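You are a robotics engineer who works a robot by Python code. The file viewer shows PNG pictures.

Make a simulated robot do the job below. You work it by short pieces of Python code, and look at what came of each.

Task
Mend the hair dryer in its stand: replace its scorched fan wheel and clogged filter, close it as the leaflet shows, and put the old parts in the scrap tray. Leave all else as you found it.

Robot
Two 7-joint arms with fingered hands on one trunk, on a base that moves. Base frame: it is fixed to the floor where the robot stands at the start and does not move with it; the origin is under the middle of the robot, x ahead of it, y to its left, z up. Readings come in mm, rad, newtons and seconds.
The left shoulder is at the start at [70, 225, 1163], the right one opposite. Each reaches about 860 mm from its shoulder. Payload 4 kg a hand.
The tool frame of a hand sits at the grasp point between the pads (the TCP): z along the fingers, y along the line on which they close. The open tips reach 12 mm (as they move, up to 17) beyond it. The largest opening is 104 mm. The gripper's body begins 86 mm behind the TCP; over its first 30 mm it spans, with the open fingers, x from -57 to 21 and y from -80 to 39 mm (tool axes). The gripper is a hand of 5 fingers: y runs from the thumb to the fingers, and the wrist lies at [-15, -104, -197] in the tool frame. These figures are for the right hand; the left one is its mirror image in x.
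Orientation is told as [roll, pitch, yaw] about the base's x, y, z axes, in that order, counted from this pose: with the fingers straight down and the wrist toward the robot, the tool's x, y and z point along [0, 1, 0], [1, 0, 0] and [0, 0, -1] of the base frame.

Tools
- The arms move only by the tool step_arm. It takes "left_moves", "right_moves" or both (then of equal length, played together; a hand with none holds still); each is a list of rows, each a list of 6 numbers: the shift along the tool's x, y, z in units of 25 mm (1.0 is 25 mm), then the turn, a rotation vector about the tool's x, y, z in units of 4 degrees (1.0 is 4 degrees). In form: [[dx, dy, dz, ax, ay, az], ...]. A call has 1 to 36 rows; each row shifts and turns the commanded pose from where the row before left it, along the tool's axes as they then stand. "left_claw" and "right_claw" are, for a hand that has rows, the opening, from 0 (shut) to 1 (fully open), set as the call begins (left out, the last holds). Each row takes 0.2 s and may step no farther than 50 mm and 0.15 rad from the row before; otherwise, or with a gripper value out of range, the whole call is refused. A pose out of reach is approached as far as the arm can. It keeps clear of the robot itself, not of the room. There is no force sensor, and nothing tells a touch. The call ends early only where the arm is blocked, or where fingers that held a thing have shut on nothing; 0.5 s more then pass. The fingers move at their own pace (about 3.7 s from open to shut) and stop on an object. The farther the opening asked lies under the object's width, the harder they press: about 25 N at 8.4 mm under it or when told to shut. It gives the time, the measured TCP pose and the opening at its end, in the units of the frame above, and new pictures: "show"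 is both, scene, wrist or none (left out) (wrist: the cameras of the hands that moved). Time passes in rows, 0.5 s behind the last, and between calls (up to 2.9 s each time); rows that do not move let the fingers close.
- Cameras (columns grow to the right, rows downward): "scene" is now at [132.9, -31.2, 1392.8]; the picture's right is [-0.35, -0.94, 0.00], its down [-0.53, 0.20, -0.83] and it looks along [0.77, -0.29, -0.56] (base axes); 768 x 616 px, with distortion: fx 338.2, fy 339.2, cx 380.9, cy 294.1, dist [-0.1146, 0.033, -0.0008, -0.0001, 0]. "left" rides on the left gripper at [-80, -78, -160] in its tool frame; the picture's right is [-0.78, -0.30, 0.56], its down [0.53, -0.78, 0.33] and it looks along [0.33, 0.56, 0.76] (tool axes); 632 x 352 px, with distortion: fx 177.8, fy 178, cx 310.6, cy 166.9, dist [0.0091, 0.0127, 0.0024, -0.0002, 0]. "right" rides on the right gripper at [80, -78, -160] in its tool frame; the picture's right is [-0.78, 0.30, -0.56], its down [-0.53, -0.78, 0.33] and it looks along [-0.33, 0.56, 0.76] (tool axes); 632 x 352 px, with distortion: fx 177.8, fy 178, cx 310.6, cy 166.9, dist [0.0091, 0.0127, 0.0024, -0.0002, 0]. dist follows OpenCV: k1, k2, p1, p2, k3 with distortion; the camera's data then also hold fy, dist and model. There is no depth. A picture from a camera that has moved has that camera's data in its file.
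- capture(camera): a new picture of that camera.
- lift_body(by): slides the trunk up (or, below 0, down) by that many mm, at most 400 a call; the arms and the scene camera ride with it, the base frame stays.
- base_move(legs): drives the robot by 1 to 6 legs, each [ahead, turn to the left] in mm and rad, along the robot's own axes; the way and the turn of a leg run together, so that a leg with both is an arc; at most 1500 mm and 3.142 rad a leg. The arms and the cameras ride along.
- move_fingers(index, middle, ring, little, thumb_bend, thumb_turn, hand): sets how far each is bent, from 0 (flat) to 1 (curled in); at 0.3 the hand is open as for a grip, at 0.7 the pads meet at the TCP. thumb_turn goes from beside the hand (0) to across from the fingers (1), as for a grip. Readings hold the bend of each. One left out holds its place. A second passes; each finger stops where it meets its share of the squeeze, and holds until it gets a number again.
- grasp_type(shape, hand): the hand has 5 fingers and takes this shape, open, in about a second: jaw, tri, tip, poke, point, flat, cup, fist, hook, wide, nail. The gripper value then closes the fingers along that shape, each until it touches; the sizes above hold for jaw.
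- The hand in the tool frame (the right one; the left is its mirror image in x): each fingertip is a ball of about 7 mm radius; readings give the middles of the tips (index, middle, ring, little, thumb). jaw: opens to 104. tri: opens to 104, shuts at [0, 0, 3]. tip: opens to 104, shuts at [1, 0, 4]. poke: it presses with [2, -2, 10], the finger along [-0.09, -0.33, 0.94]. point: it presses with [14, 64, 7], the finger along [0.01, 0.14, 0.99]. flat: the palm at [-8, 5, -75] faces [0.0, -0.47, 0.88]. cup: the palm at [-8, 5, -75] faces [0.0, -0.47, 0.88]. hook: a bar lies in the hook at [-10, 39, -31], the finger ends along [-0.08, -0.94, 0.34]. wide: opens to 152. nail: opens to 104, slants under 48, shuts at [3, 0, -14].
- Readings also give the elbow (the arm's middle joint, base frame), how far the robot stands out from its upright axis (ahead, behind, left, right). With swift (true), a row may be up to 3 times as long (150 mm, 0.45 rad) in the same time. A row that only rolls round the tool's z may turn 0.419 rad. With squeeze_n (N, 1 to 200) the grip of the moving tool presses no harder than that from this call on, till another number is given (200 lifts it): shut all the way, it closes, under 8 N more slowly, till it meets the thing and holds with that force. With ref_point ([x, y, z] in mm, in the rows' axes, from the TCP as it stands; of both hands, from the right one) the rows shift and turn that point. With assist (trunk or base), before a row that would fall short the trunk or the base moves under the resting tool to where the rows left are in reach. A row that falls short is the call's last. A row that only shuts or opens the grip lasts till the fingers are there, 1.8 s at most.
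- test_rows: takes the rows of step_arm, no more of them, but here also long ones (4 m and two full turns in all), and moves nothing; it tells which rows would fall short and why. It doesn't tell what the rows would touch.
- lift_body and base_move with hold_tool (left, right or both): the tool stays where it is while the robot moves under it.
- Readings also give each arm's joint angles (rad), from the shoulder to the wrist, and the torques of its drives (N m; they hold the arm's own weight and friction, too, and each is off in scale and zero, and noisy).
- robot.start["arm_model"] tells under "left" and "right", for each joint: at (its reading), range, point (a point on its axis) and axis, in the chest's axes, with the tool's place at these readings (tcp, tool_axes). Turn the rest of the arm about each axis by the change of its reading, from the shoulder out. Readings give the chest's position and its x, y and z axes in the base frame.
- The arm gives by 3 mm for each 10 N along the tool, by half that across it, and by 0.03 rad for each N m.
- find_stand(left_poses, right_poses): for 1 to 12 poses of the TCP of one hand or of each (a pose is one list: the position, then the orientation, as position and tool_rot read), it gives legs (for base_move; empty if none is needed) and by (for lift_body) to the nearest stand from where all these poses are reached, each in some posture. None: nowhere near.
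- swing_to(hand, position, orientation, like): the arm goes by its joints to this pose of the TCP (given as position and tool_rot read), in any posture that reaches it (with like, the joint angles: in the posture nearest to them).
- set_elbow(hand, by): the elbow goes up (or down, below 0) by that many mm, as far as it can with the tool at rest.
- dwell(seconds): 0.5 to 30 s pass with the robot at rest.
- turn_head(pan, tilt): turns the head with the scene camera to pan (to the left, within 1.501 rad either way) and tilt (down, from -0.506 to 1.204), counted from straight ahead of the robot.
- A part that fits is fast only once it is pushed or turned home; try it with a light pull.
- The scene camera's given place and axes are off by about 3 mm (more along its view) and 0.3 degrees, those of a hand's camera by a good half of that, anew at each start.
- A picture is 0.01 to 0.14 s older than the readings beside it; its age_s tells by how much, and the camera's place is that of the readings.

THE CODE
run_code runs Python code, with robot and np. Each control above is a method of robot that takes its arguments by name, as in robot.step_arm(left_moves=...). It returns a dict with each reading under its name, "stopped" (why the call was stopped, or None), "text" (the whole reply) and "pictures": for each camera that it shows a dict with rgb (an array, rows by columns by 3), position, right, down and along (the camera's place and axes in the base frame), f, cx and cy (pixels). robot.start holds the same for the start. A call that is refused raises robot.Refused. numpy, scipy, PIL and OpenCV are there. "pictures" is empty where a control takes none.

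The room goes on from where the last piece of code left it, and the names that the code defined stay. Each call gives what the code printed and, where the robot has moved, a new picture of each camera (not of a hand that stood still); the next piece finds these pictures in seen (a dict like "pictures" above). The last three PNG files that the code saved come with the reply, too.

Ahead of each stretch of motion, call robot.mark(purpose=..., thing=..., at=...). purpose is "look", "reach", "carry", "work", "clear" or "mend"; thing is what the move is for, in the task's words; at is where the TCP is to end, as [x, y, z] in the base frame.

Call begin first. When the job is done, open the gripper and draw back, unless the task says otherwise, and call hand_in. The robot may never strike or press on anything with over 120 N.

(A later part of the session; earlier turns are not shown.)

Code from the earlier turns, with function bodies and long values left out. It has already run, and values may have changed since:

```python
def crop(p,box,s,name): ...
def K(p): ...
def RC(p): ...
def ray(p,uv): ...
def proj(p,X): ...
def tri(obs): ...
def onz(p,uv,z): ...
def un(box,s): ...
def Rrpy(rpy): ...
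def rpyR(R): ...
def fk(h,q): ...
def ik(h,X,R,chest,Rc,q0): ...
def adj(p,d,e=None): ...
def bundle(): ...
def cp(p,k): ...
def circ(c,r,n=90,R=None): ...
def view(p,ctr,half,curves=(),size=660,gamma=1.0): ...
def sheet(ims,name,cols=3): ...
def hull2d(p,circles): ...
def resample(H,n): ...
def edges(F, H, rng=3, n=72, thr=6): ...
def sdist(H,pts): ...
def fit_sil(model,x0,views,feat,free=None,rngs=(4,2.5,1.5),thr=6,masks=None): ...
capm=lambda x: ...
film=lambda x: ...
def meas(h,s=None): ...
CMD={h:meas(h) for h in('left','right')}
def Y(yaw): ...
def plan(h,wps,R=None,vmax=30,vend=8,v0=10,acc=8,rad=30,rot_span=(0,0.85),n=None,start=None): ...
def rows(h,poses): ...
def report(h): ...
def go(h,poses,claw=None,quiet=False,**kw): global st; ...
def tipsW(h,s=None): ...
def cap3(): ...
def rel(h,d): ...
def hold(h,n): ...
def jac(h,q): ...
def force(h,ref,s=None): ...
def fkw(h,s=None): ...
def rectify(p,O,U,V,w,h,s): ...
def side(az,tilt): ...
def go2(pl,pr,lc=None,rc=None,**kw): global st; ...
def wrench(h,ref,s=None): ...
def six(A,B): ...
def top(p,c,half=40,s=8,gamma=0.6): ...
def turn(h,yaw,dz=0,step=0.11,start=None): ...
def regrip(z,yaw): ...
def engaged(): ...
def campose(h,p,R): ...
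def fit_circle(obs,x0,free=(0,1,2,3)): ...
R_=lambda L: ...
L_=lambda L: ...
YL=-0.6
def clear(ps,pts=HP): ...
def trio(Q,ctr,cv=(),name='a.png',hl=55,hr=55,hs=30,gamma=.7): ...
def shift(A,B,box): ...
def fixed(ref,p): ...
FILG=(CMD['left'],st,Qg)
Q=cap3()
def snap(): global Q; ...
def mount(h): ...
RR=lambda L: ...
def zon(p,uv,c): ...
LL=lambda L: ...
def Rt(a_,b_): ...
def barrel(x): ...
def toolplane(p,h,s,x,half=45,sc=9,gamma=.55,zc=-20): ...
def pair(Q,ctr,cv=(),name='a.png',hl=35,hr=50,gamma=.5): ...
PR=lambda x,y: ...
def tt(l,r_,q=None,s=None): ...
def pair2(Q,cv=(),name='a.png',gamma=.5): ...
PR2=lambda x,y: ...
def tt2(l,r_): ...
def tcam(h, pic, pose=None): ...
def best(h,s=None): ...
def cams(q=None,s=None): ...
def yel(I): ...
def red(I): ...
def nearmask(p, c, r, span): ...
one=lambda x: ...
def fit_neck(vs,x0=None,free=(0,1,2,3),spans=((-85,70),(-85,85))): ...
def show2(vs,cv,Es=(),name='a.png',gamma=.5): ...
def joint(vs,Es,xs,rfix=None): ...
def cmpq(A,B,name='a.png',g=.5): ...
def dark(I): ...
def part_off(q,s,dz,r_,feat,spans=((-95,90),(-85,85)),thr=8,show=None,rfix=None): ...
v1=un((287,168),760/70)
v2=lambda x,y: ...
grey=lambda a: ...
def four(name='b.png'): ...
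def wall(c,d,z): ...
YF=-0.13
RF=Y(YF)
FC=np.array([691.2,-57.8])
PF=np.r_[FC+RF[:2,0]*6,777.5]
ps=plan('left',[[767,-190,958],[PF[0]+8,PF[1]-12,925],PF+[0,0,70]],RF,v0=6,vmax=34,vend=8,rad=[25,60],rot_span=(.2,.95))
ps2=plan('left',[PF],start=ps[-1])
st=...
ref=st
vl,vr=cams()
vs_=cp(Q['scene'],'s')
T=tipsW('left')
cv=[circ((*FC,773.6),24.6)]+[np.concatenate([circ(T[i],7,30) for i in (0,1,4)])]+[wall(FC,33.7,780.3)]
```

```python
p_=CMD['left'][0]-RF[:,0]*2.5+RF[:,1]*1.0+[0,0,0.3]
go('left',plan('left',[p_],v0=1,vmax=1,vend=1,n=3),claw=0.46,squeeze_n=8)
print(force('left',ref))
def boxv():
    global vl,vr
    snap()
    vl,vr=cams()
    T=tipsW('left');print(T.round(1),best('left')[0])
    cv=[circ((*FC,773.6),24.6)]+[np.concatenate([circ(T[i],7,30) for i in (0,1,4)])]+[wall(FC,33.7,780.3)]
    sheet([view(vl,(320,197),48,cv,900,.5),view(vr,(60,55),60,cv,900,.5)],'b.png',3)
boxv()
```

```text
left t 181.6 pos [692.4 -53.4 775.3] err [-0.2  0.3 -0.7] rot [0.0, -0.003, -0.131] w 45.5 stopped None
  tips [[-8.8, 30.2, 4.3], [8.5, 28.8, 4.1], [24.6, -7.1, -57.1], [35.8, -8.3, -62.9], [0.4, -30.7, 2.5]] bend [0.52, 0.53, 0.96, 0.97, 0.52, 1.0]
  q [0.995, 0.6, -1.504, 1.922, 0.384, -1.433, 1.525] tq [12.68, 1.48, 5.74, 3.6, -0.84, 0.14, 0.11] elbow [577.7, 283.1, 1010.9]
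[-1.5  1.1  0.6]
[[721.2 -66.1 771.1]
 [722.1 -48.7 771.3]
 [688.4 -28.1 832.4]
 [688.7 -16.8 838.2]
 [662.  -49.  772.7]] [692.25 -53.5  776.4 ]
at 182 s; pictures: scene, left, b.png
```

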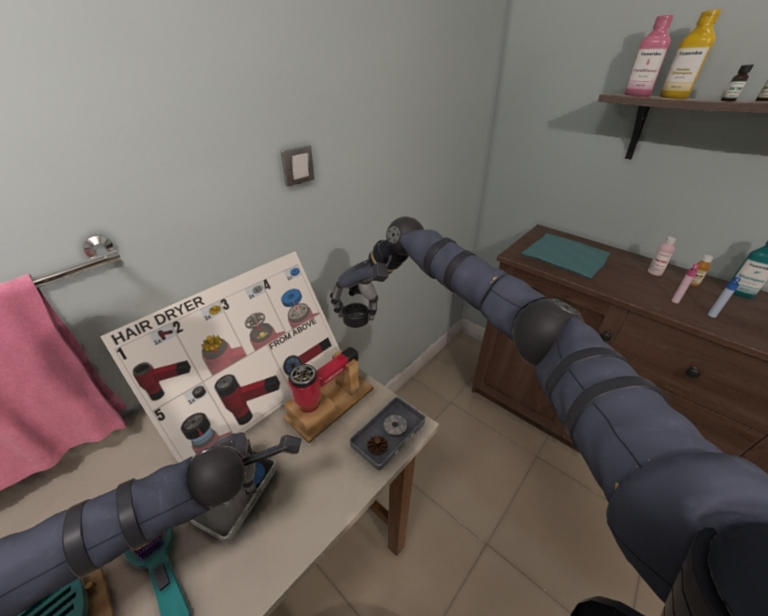

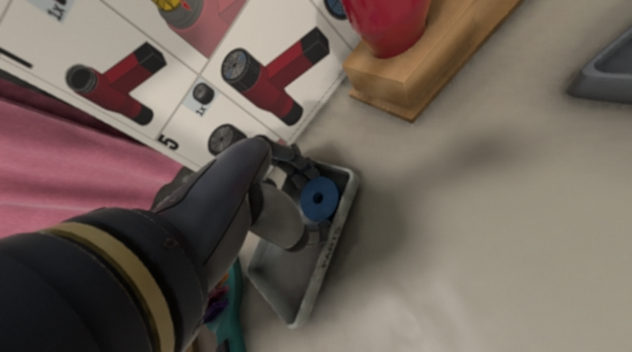

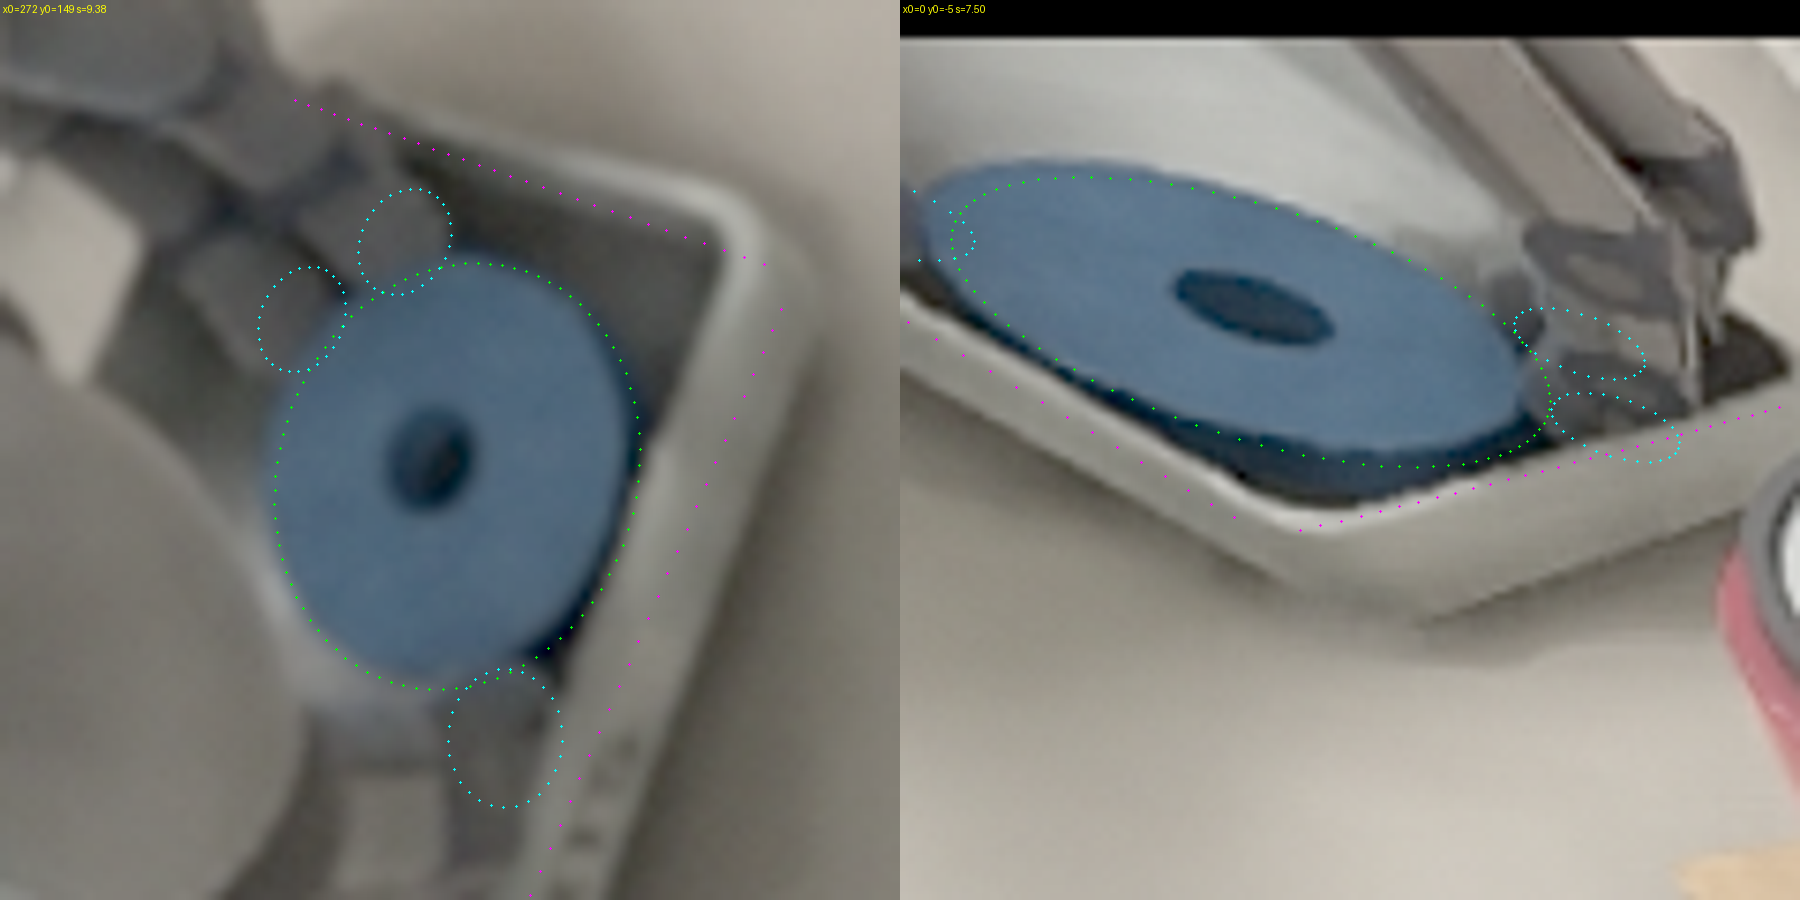

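```python
go('left',hold('left',2),claw=0,squeeze_n=8)
print(force('left',ref));boxv()
```

```text
left t 182.7 pos [692.2 -53.4 775.4] err [-0.4  0.3 -0.6] rot [0.0, -0.001, -0.131] w 42.2 stopped None
  tips [[-8.8, 30.2, 4.3], [8.0, 26.9, 3.7], [25.1, -7.2, -63.0], [36.8, -6.5, -68.2], [-0.2, -28.2, 2.9]] bend [0.53, 0.55, 1.0, 1.0, 0.54, 1.0]
  q [0.995, 0.6, -1.504, 1.922, 0.384, -1.433, 1.525] tq [12.53, 1.15, 5.86, 3.64, -1.0, 0.19, 0.02] elbow [577.7, 283.1, 1010.9]
[-1.   0.8  0.7]
[[721.  -66.1 771.1]
 [719.9 -49.  771.7]
 [688.3 -27.6 838.4]
 [690.5 -16.1 843.6]
 [664.2 -49.9 772.5]] [692.15 -53.5  776.45]
at 183 s; pictures: scene, left, b.png
```

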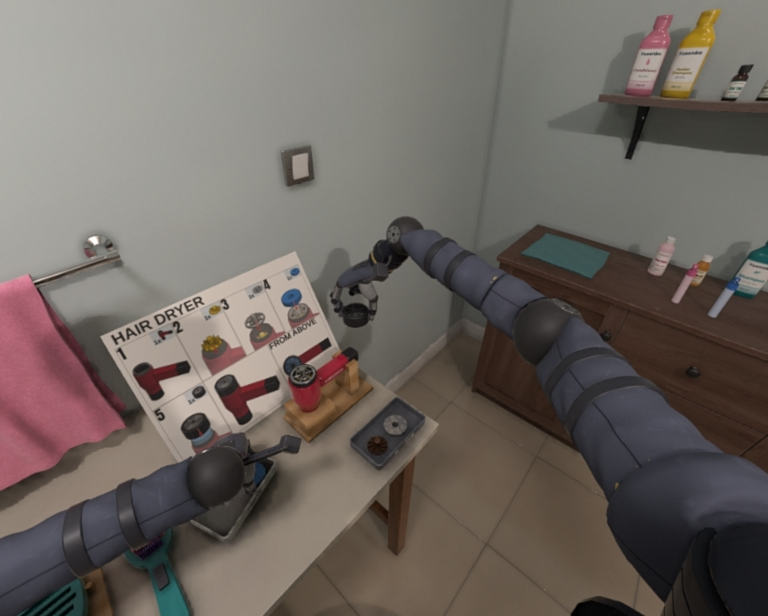

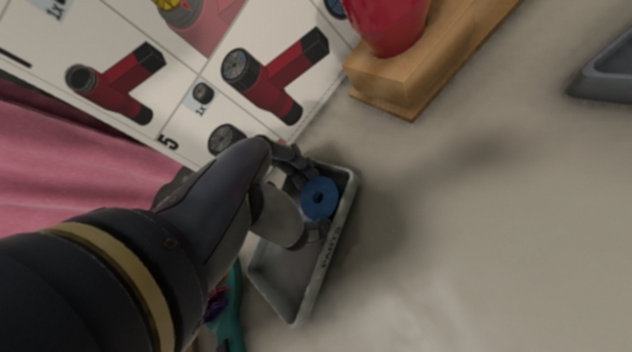

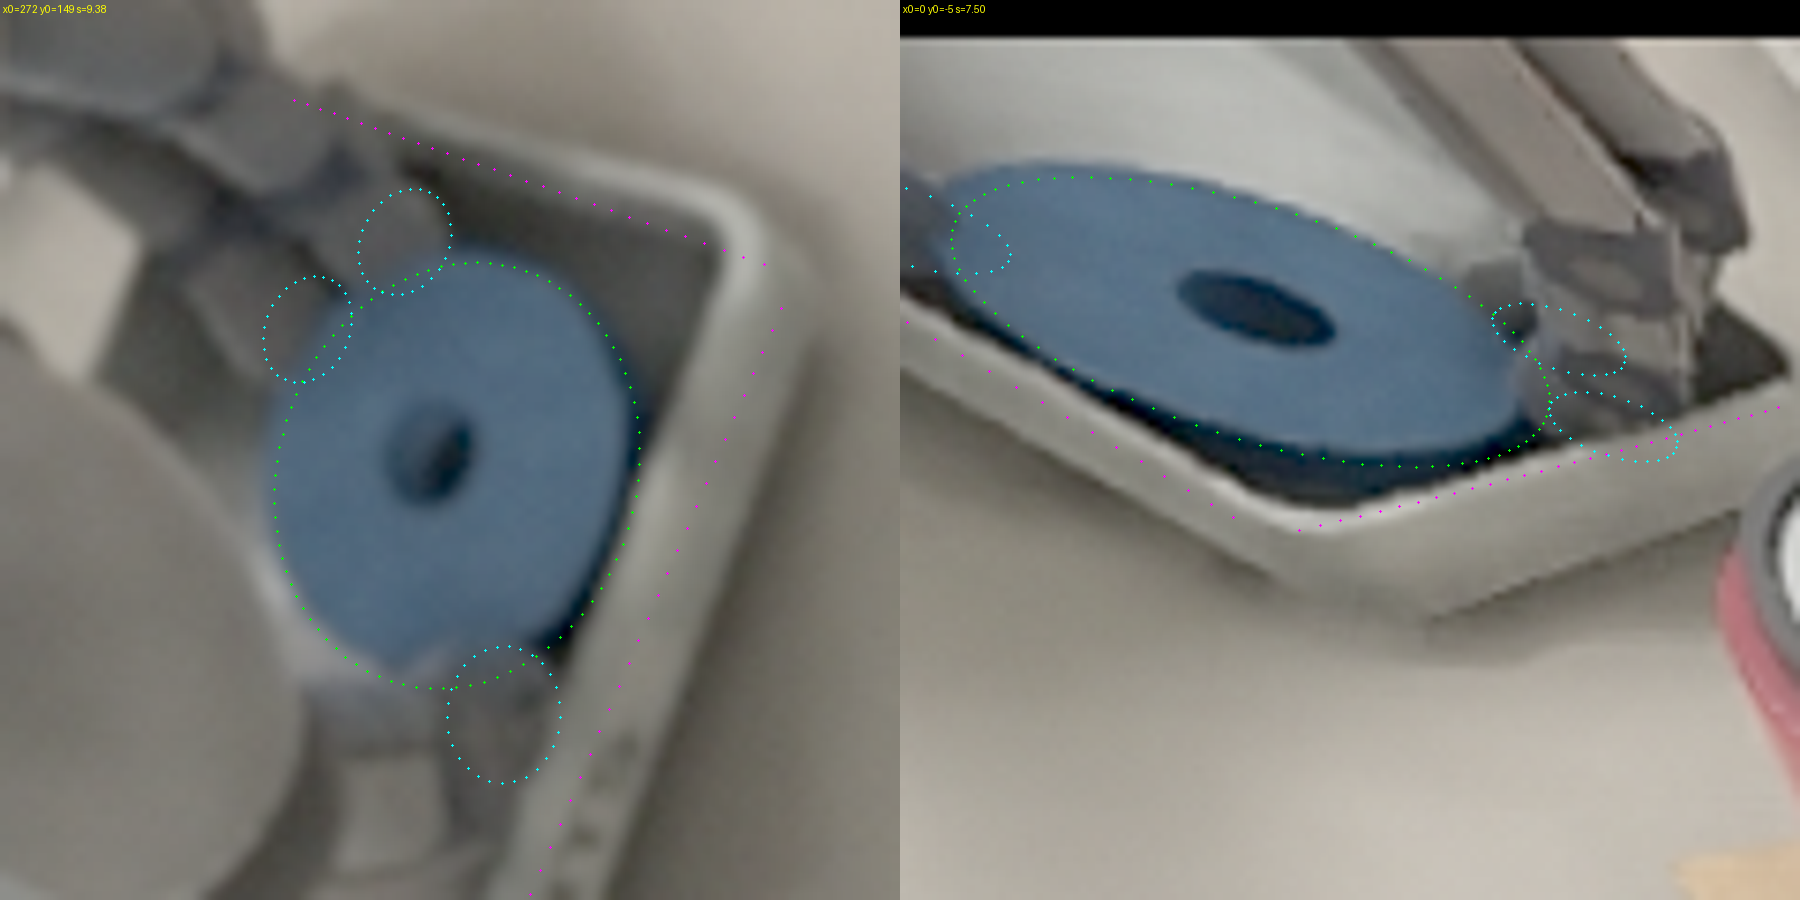

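```python
robot.mark(purpose="carry",thing="new filter",at=[752,-211,913])
QF0=Q;stF0=st
go('left',plan('left',[rel('left',[0,0,36])],v0=2,acc=2,vmax=9,vend=8))
snap()
sheet([view(X['left'],(320,197),40,[],640,.5) for X in (QF0,Q,FILG[2])]+[view(X['right'],(60,55),60,[],640,.5) for X in (QF0,Q)],'b.png',3)
```

```text
left t 184.3 pos [694.3 -53.  812.2] err [1.7 0.7 0.2] rot [0.0, -0.003, -0.131] w 41.9 stopped None
  tips [[-8.8, 30.2, 4.3], [8.0, 26.9, 3.7], [25.0, -4.1, -64.9], [37.4, -5.7, -71.5], [1.3, -27.7, 2.8]] bend [0.53, 0.55, 1.0, 1.0, 0.54, 1.0]
  q [1.04, 0.613, -1.456, 1.984, 0.45, -1.504, 1.496] tq [13.2, 0.93, 6.13, 3.44, -1.01, 0.2, 0.03] elbow [584.0, 286.9, 1022.0]
at 184 s; pictures: scene, left, b.png
```

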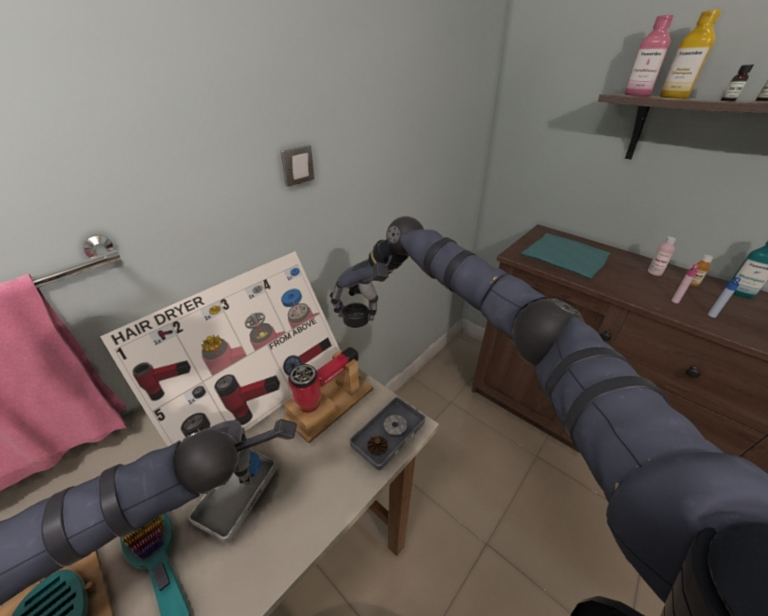

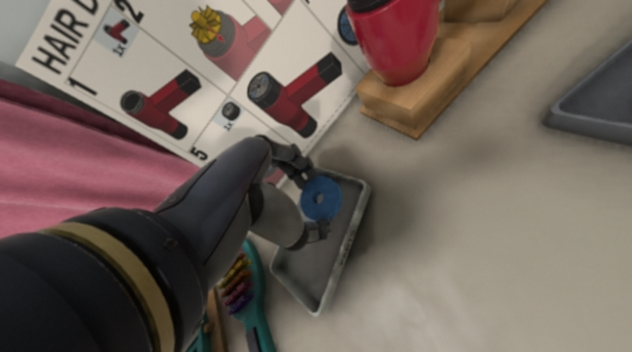

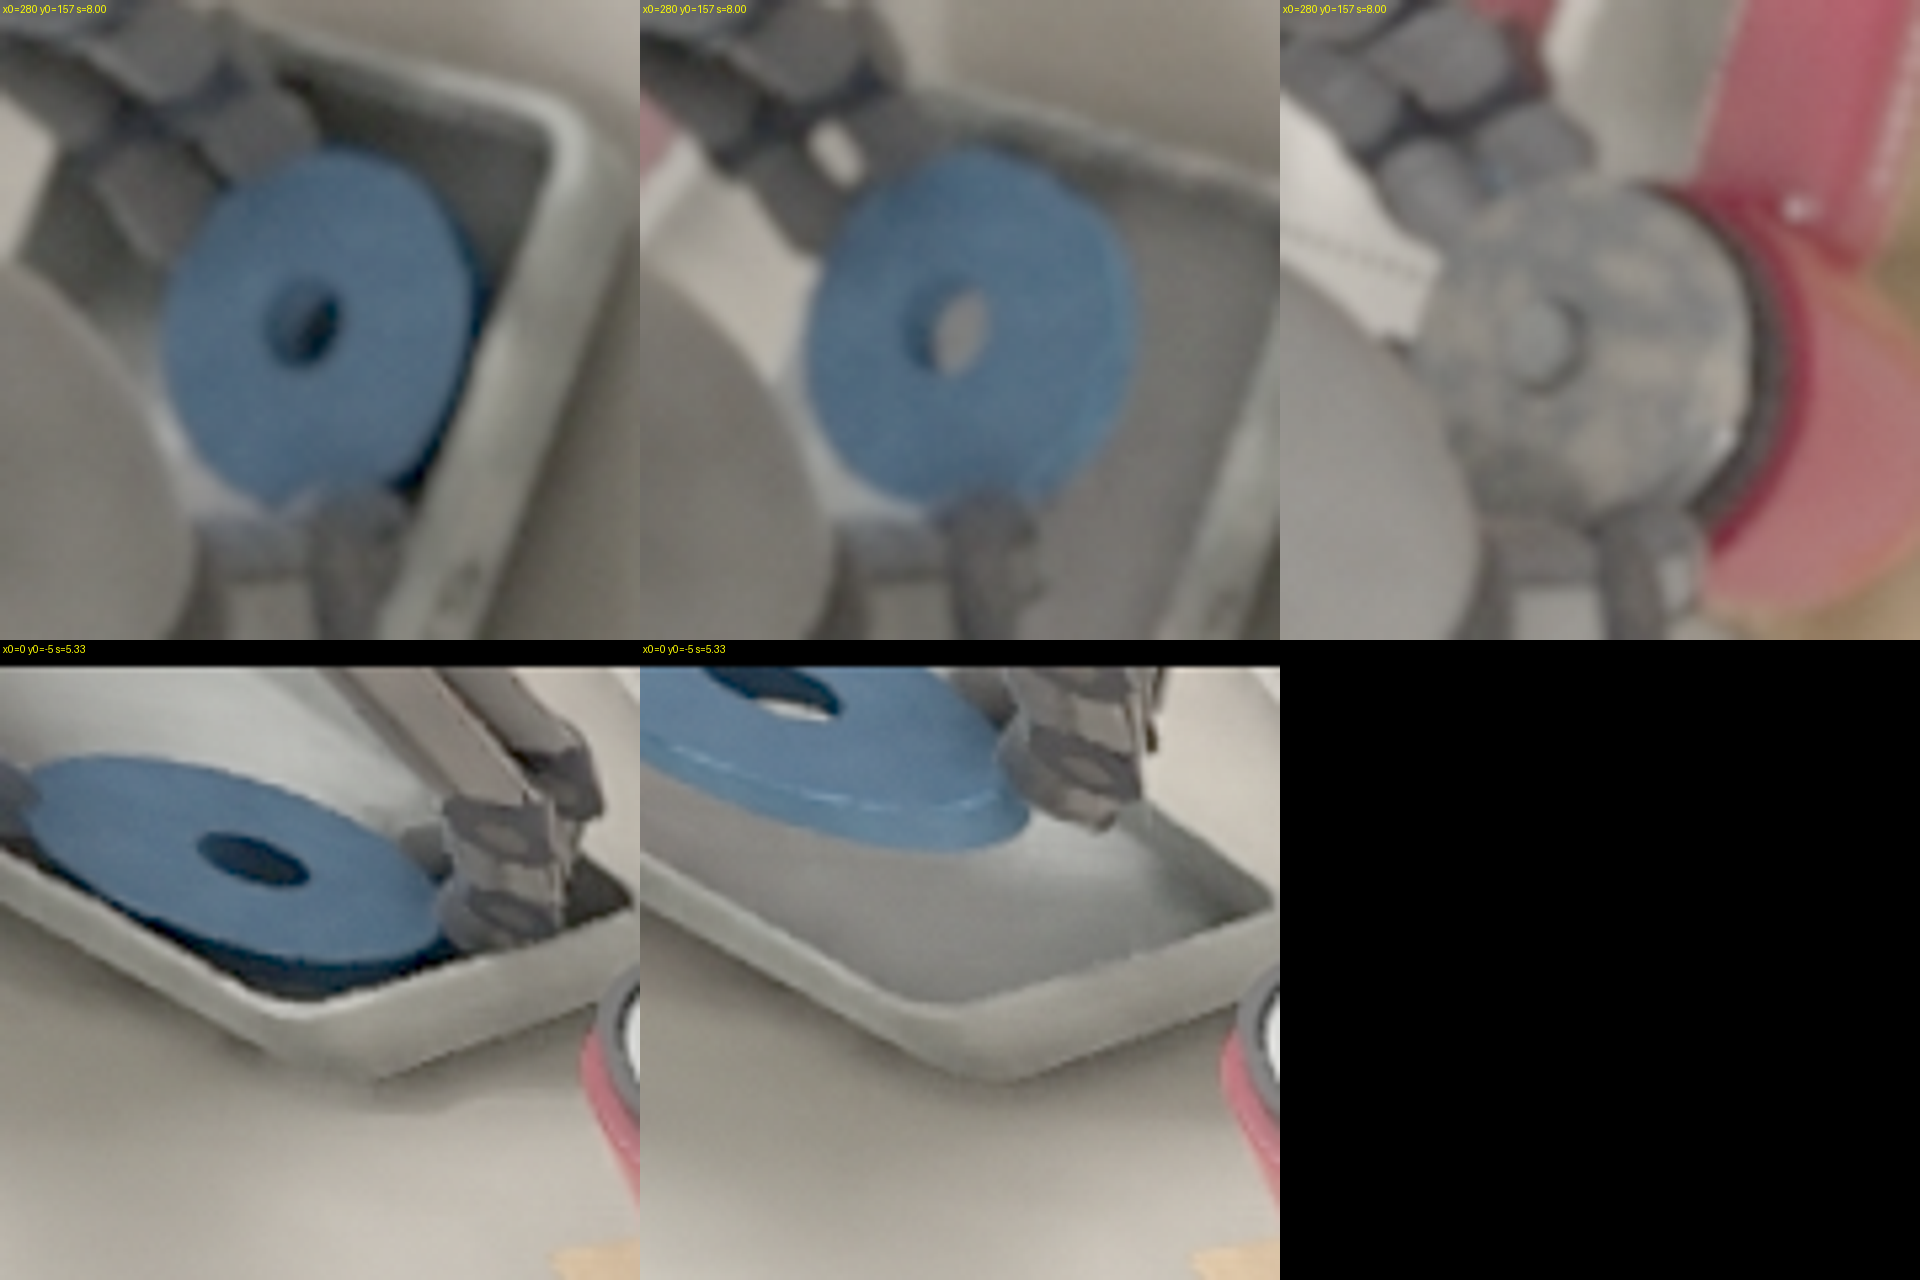

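```python
tl=tcam('left',Q['left'])
hc=onz(tl,(280+305/8-.5,157+322/8-.5),2.8);print('hole in tool',hc)
RY=Y(YL)
PH=np.r_[np.array([751.5,-213.0])-(RY@hc)[:2],931.];print(PH)
ps=plan('left',[[700,-75,950],[PH[0],PH[1],958],PH],RY,v0=10,acc=8,vmax=34,vend=3,rad=[70,22],rot_span=(.15,.85))
print(len(ps),clear(ps))
# hand camera clearance to the dryer
print([ (p+R@[-80,-78,-160]).round() for p,R in ps[:6]])
go('left',ps)
snap();cmpq(Q,FILG[2])
```

```text
hole in tool [-3.5  2.   2.8]
[ 751.82557743 -208.9820404   931.        ]
12 [(101, 64), (98, 72), (94, 84), (87, 100), (70, 113), (48, 120), (30, 121), (29, 119), (30, 118), (22, 111), (13, 106), (11, 105)]
[array([ 605., -124.,  982.]), array([ 606., -127., 1000.]), array([ 606., -129., 1025.]), array([ 605., -130., 1058.]), array([ 606., -139., 1088.]), array([ 612., -156., 1107.])]
left t 187.6 pos [ 751.7 -208.5  932.6] err [-0.1  0.5  1.6] rot [-0.002, -0.003, -0.601] w 41.9 stopped None
  tips [[-8.8, 30.2, 4.3], [8.0, 26.9, 3.7], [25.0, -4.1, -64.9], [37.4, -5.7, -71.5], [1.3, -27.7, 2.8]] bend [0.53, 0.55, 1.0, 1.0, 0.54, 1.0]
  q [1.318, 0.272, -1.333, 1.539, 0.819, -1.306, 0.899] tq [17.53, -0.29, 7.08, 2.17, -0.76, 0.64, 0.04] elbow [626.0, 167.1, 1084.1]
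at 188 s; pictures: scene, left, a.png
```

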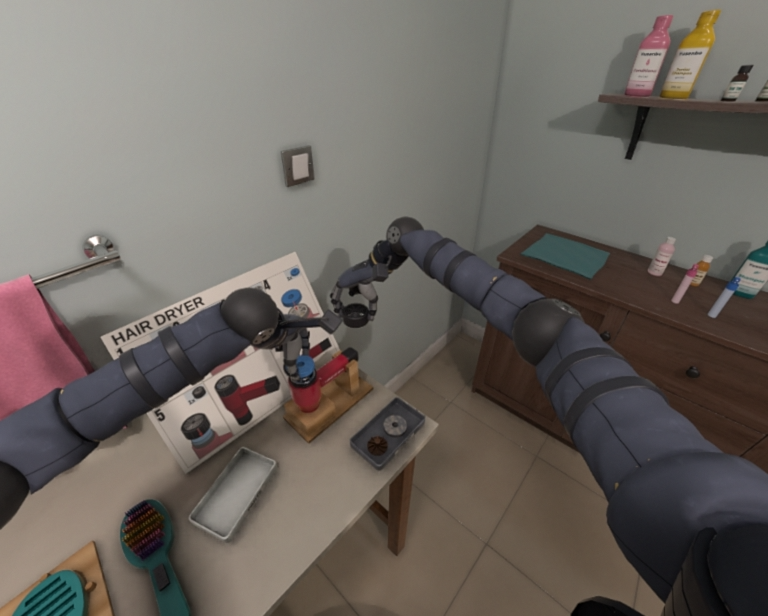

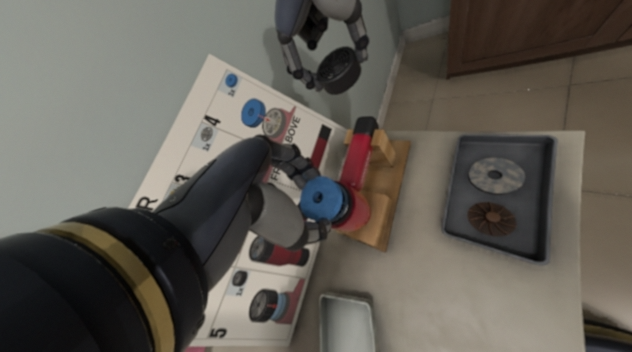

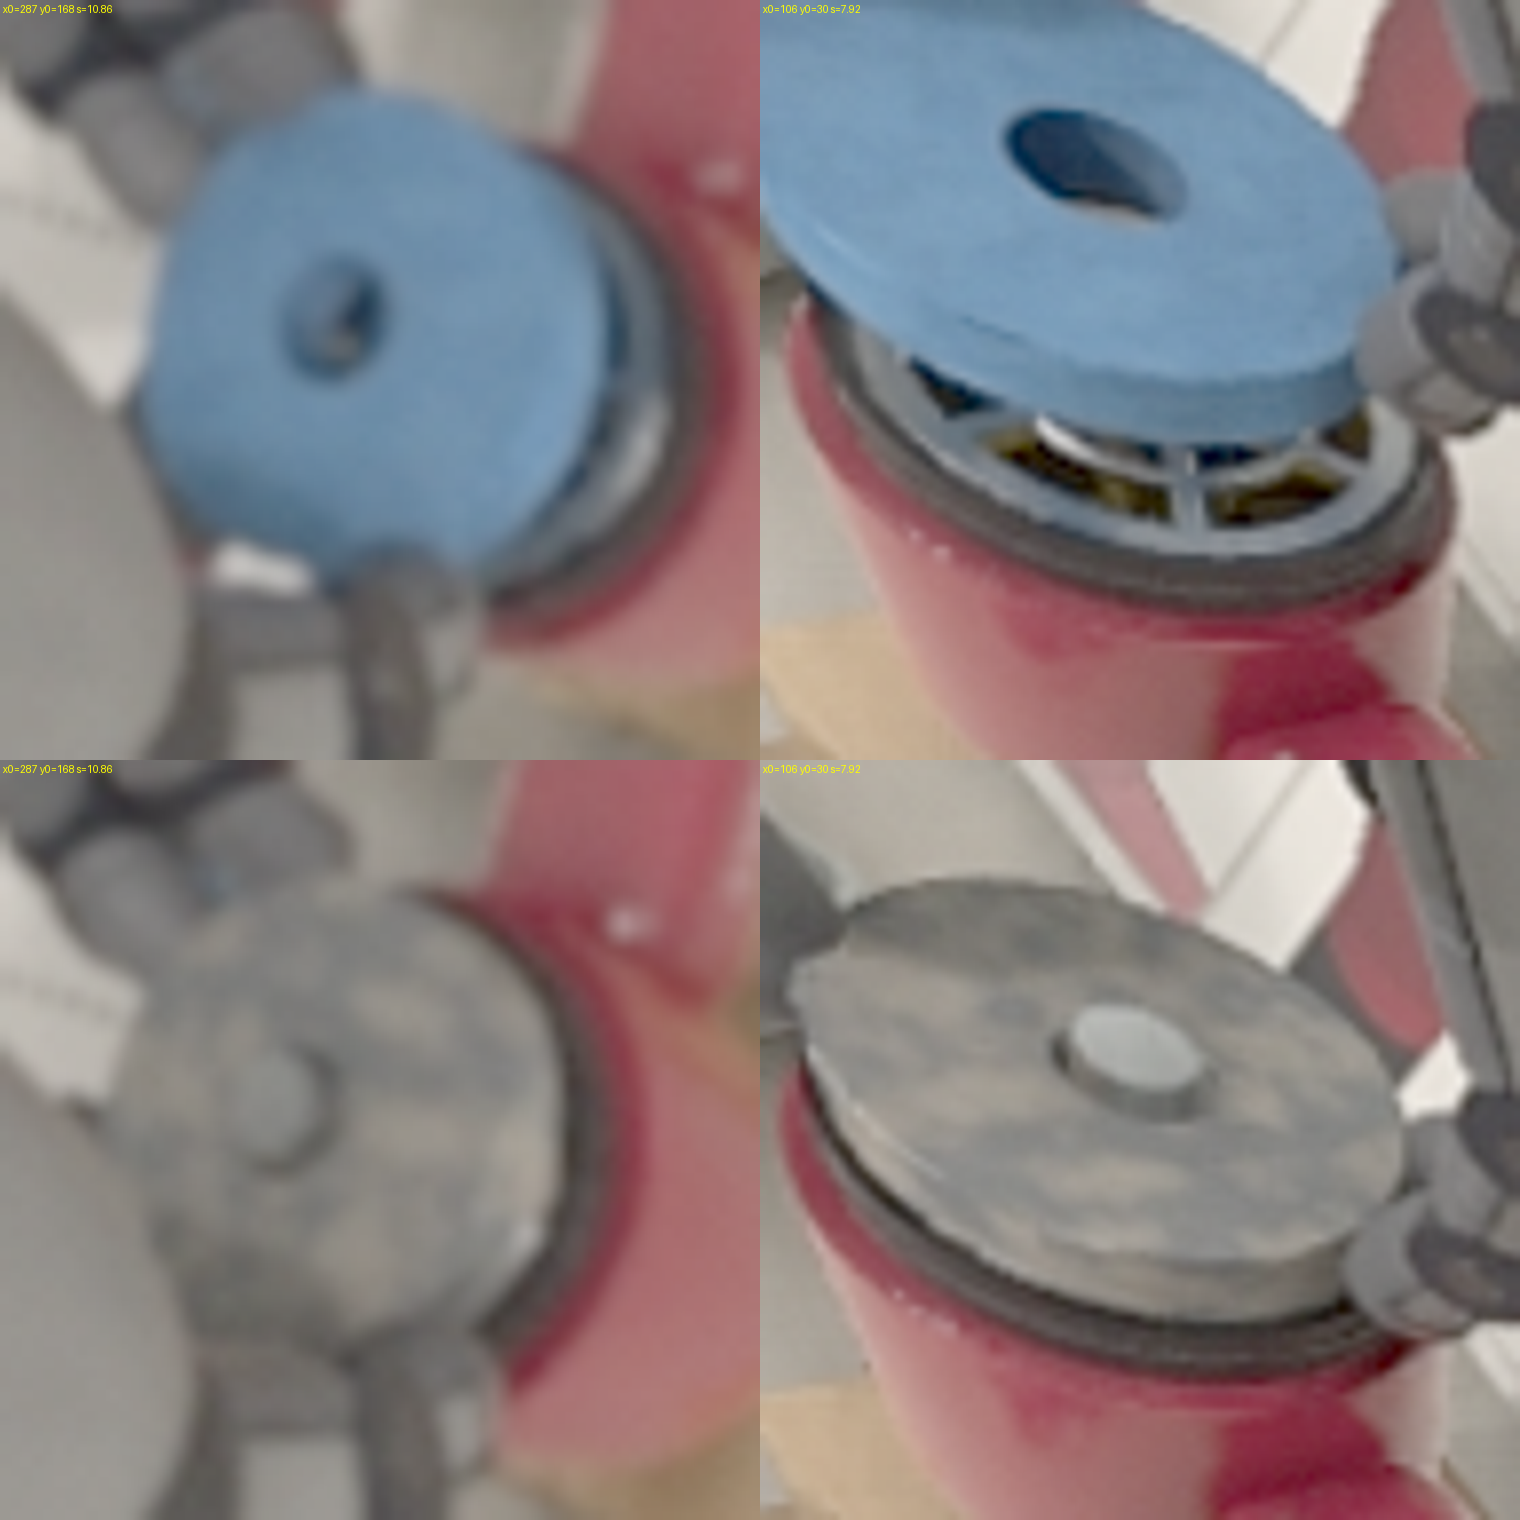

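```python
def hole_off(q,s,z0,show='a.png',c0=None):
    vs=list(cams(q,s));xn,En=fit_neck(vs,spans=((-45,70),(-85,70)));Xn,vs=joint(vs,[En],[xn],[26.3])
    xn,En=fit_neck(vs,Xn[0],spans=((-45,70),(-85,70)))
    x0=np.array([*(xn[:2] if c0 is None else c0),z0,6.2])
    xh,Eh=fit_sil(one,x0,vs,lambda a:a.mean(2),free=[0,1,2,3],rngs=(3,2,1.5),thr=4)
    X,vs=joint(vs,[En,Eh],[xn,xh],[26.3,None])
    if show: show2(vs,[circ(x[:3],x[3]) for x in X],[En,Eh],show)
    return X,vs
X,vs=hole_off(Q,st,929.5)
print(tri([(vs[0],v1(335,318)),(vs[1],v2(1096,165))]))
print('pin',zon(vs[1],v2(1148,285),X[0][:2]))
fl,fr=cams(FILG[2],FILG[1]);vv=[fl,fr];xn,En=fit_neck(vv,spans=((-45,70),(-85,70)));Xn,vv=joint(vv,[En],[xn],[26.3])
print('ref pin',tri([(vv[0],v1(268,1110-760)),(vv[1],v2(1135,1047-760))]))
```

```text
fit [ 749.21 -215.19  897.72   26.  ] n [13, 31] med 0.1
[[751.03, -212.39, 895.86, 26.3]] t 1.82 med 0.06 diff [0. 0. 0. 0.]
fit [ 751.22 -211.66  894.01   25.84] n [25, 31] med 0.13
fit [ 749.33 -212.1   933.95    6.45] n [72, 70] med 0.1
[[751.47, -211.36, 894.56, 26.3], [749.42, -212.03, 934.04, 6.44]] t 0.21 med 0.14 diff [ -2.06  -0.67  39.48 -19.86]
(array([ 749.1, -212.2,  934.1]), [0.1, 0.1])
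pin [ 751.8 -211.4  918.1]
fit [ 750.04 -213.3   895.81   26.57] n [19, 29] med 0.18
[[750.86, -211.27, 893.88, 26.3]] t 1.27 med 0.07 diff [0. 0. 0. 0.]
ref pin (array([ 750.9, -210.5,  916.5]), [0.1, 0.1])
at 188 s; pictures: a.png
```

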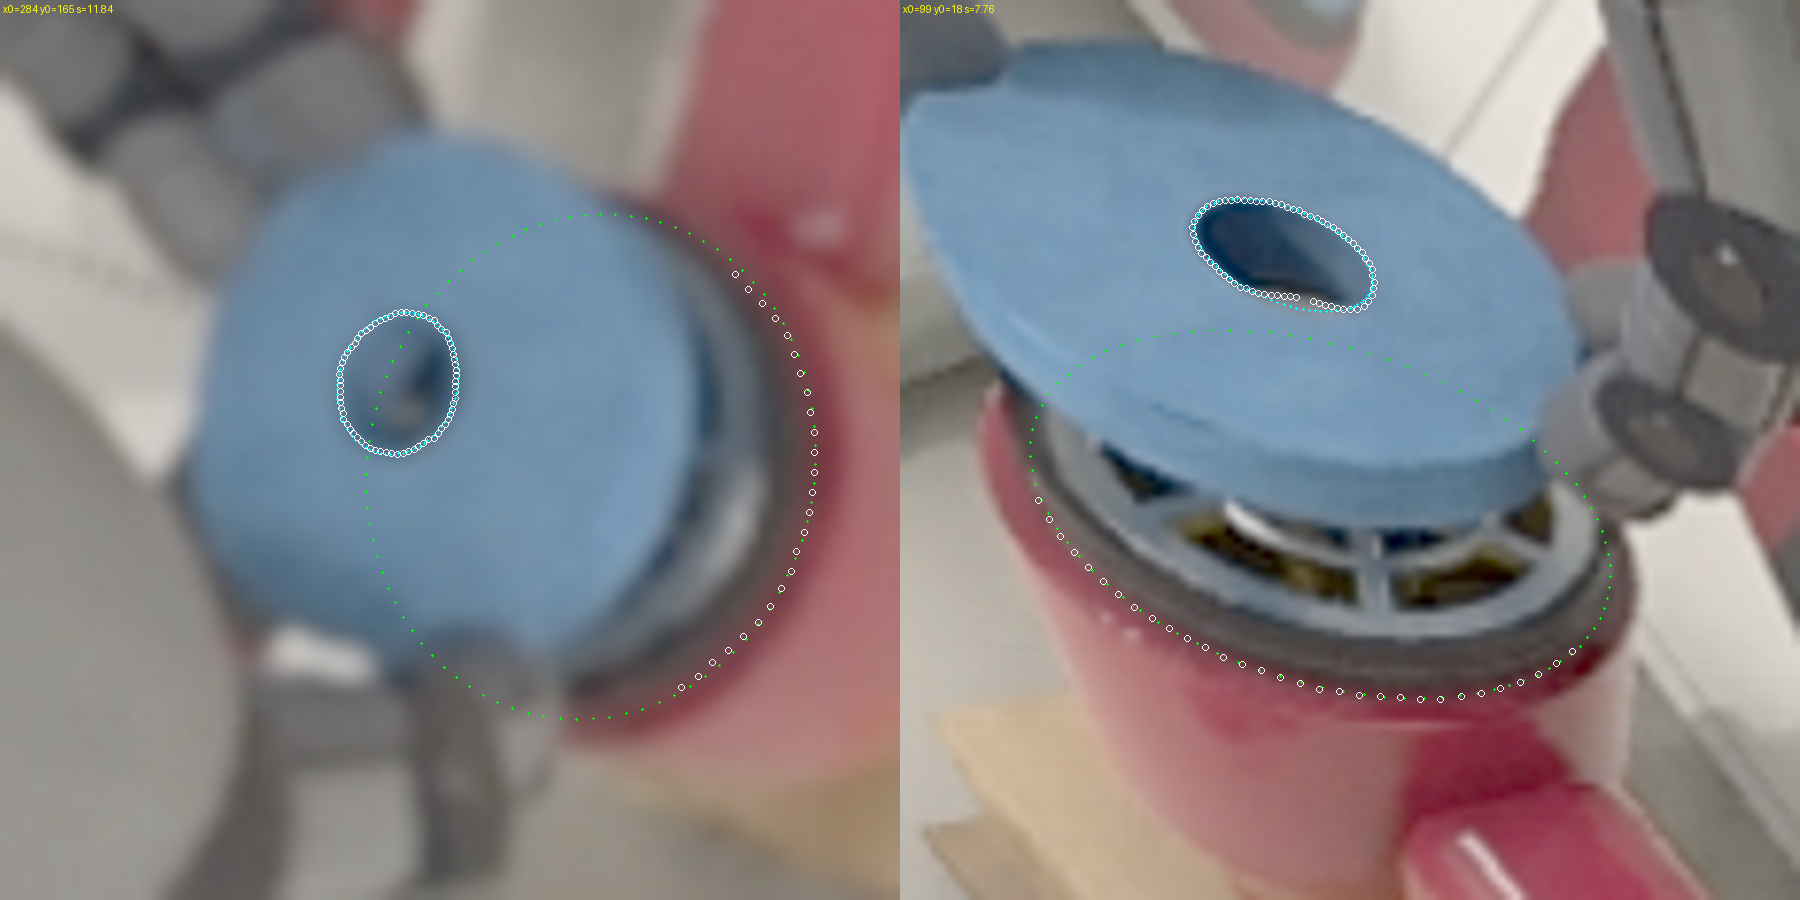

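```python
go('left',plan('left',[rel('left',[2.2,0.8,-7])],v0=2.5,acc=1,vmax=3,vend=1.5))
ref=st
snap();X,vs=hole_off(Q,st,927,show=None);cmpq(Q,FILG[2])
```

```text
left t 188.8 pos [ 753.3 -207.5  923.6] err [-0.7  0.7 -0.4] rot [-0.002, -0.002, -0.601] w 41.9 stopped None
  tips [[-8.8, 30.2, 4.3], [8.0, 26.9, 3.7], [25.0, -4.1, -64.9], [37.4, -5.7, -71.5], [1.3, -27.7, 2.8]] bend [0.53, 0.55, 1.0, 1.0, 0.54, 1.0]
  q [1.304, 0.272, -1.339, 1.532, 0.808, -1.292, 0.897] tq [18.02, -0.54, 7.35, 2.05, -0.82, 0.61, 0.01] elbow [621.0, 169.9, 1079.0]
fit [ 749.59 -214.    897.01   26.33] n [16, 30] med 0.11
[[750.79, -212.04, 895.57, 26.3]] t 1.44 med 0.05 diff [0. 0. 0. 0.]
fit [ 750.92 -211.58  894.61   26.12] n [25, 30] med 0.1
fit [ 750.26 -211.57  925.48    6.52] n [72, 72] med 0.1
[[751.0, -211.52, 894.82, 26.3], [750.25, -211.57, 925.48, 6.52]] t -0.0 med 0.11 diff [ -0.75  -0.05  30.66 -19.78]
at 189 s; pictures: scene, left, a.png
```

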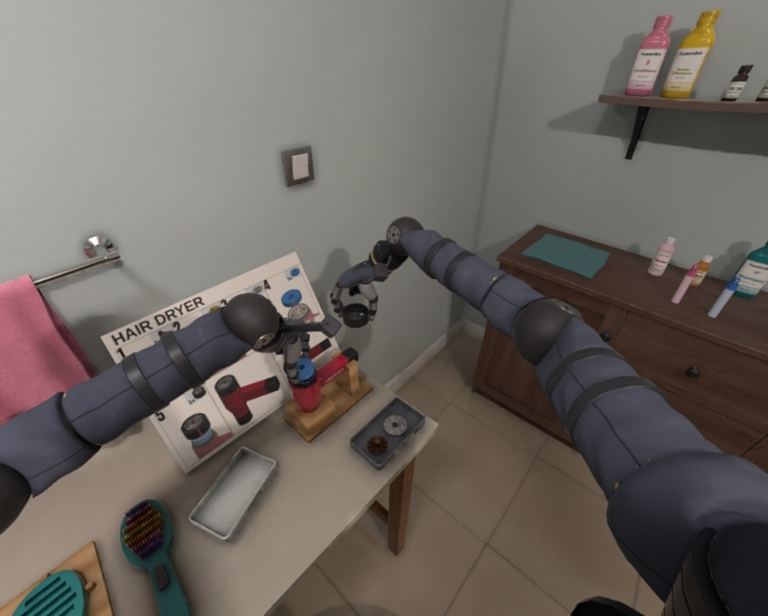

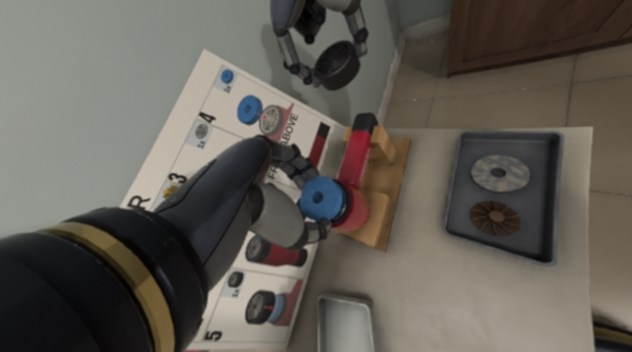

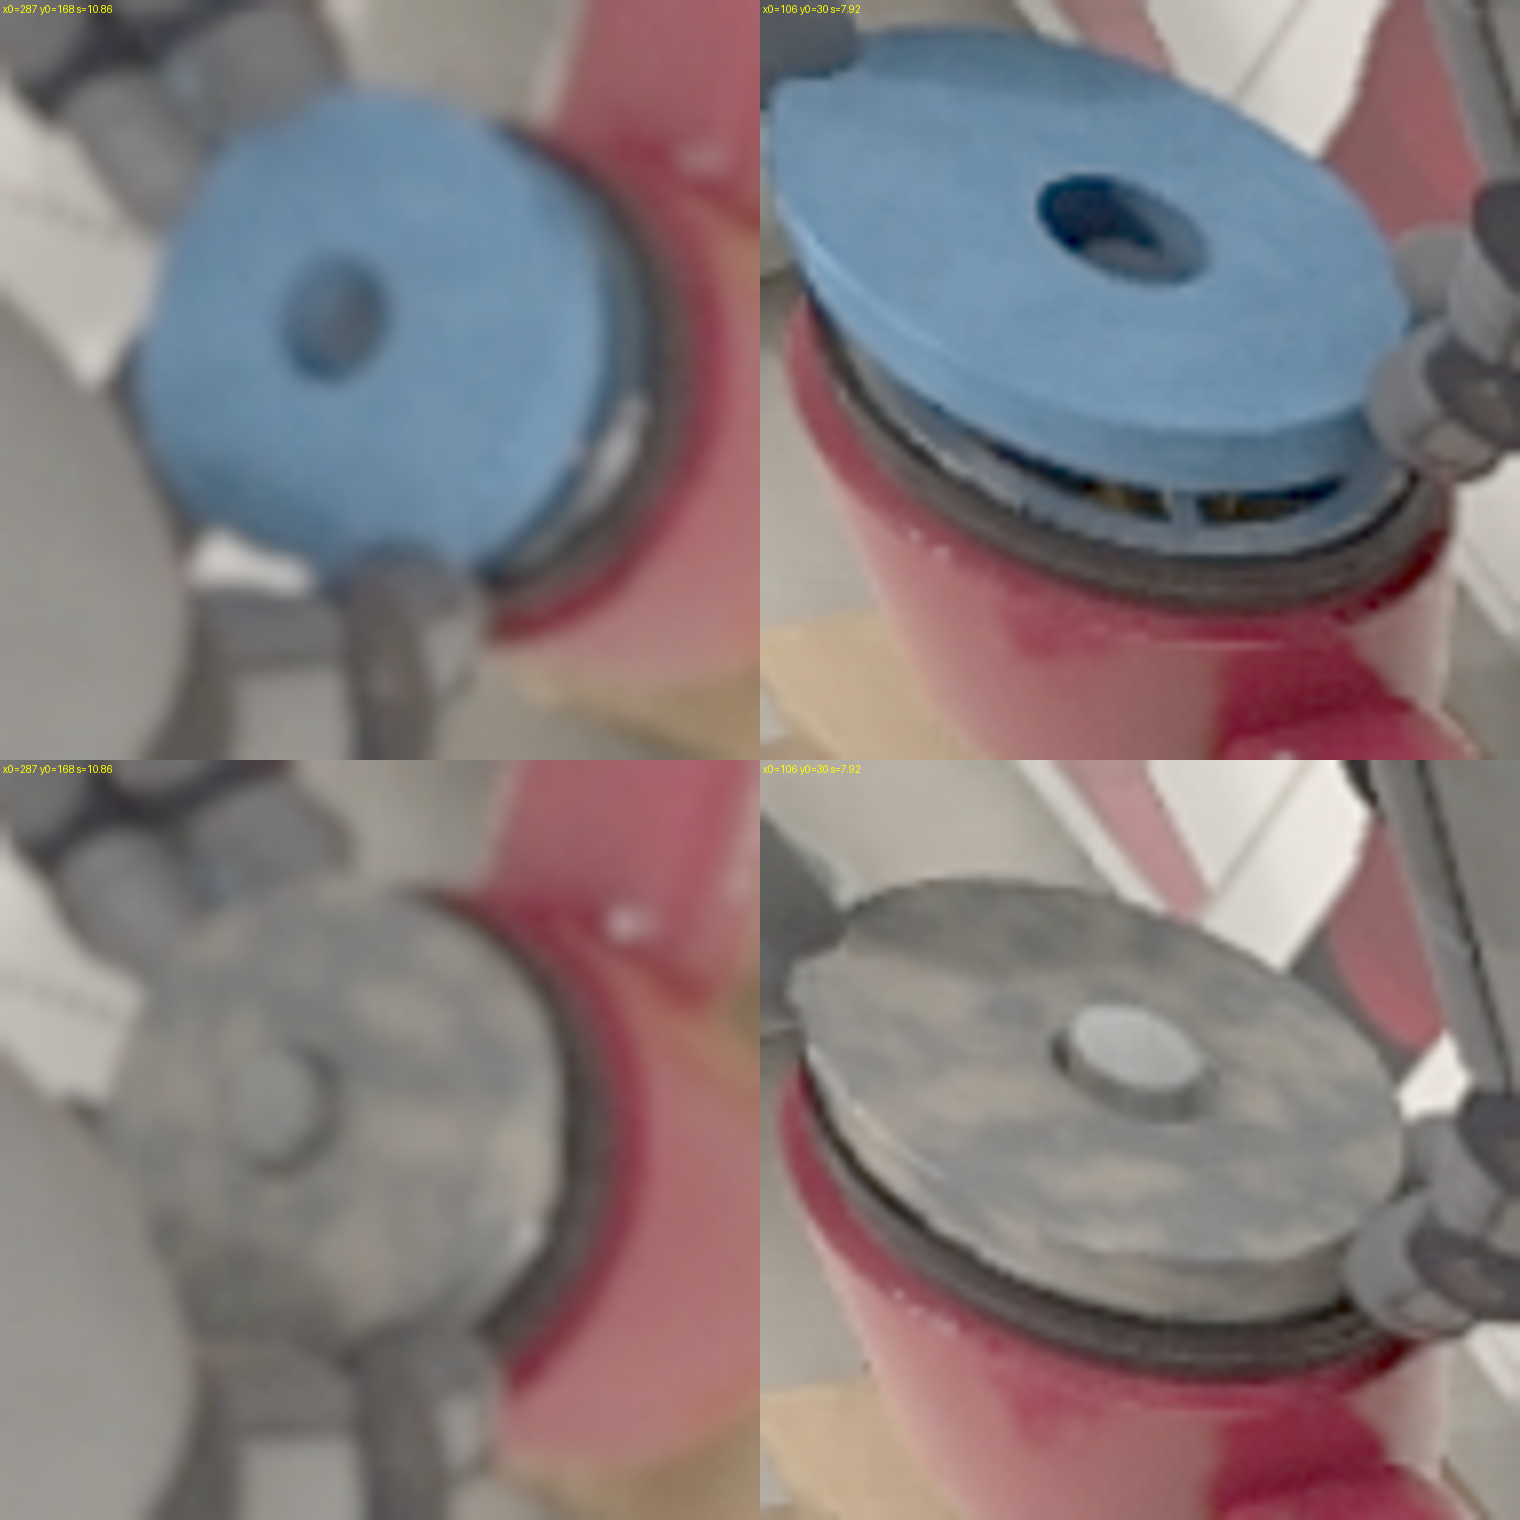

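```python
go('left',plan('left',[rel('left',[0.9,0.1,-1]),rel('left',[0.9,0.1,-11.5])],v0=1.2,acc=.5,vmax=2.5,vend=1.2,rad=.5))
print(force('left',ref))
snap();cmpq(Q,FILG[2])
```

```text
left t 190.6 pos [ 756.5 -208.8  914. ] err [ 1.6 -0.7  1.5] rot [-0.002, -0.003, -0.601] w 41.9 stopped None
  tips [[-8.8, 30.2, 4.3], [8.0, 26.9, 3.7], [25.0, -4.1, -64.9], [37.4, -5.7, -71.5], [1.3, -27.7, 2.8]] bend [0.53, 0.55, 1.0, 1.0, 0.54, 1.0]
  q [1.286, 0.272, -1.346, 1.52, 0.791, -1.272, 0.895] tq [16.37, -0.7, 6.72, 2.16, -0.86, 0.6, 0.04] elbow [621.8, 166.7, 1078.0]
[ 0.7 -0.8 -2. ]
at 191 s; pictures: scene, left, a.png
```

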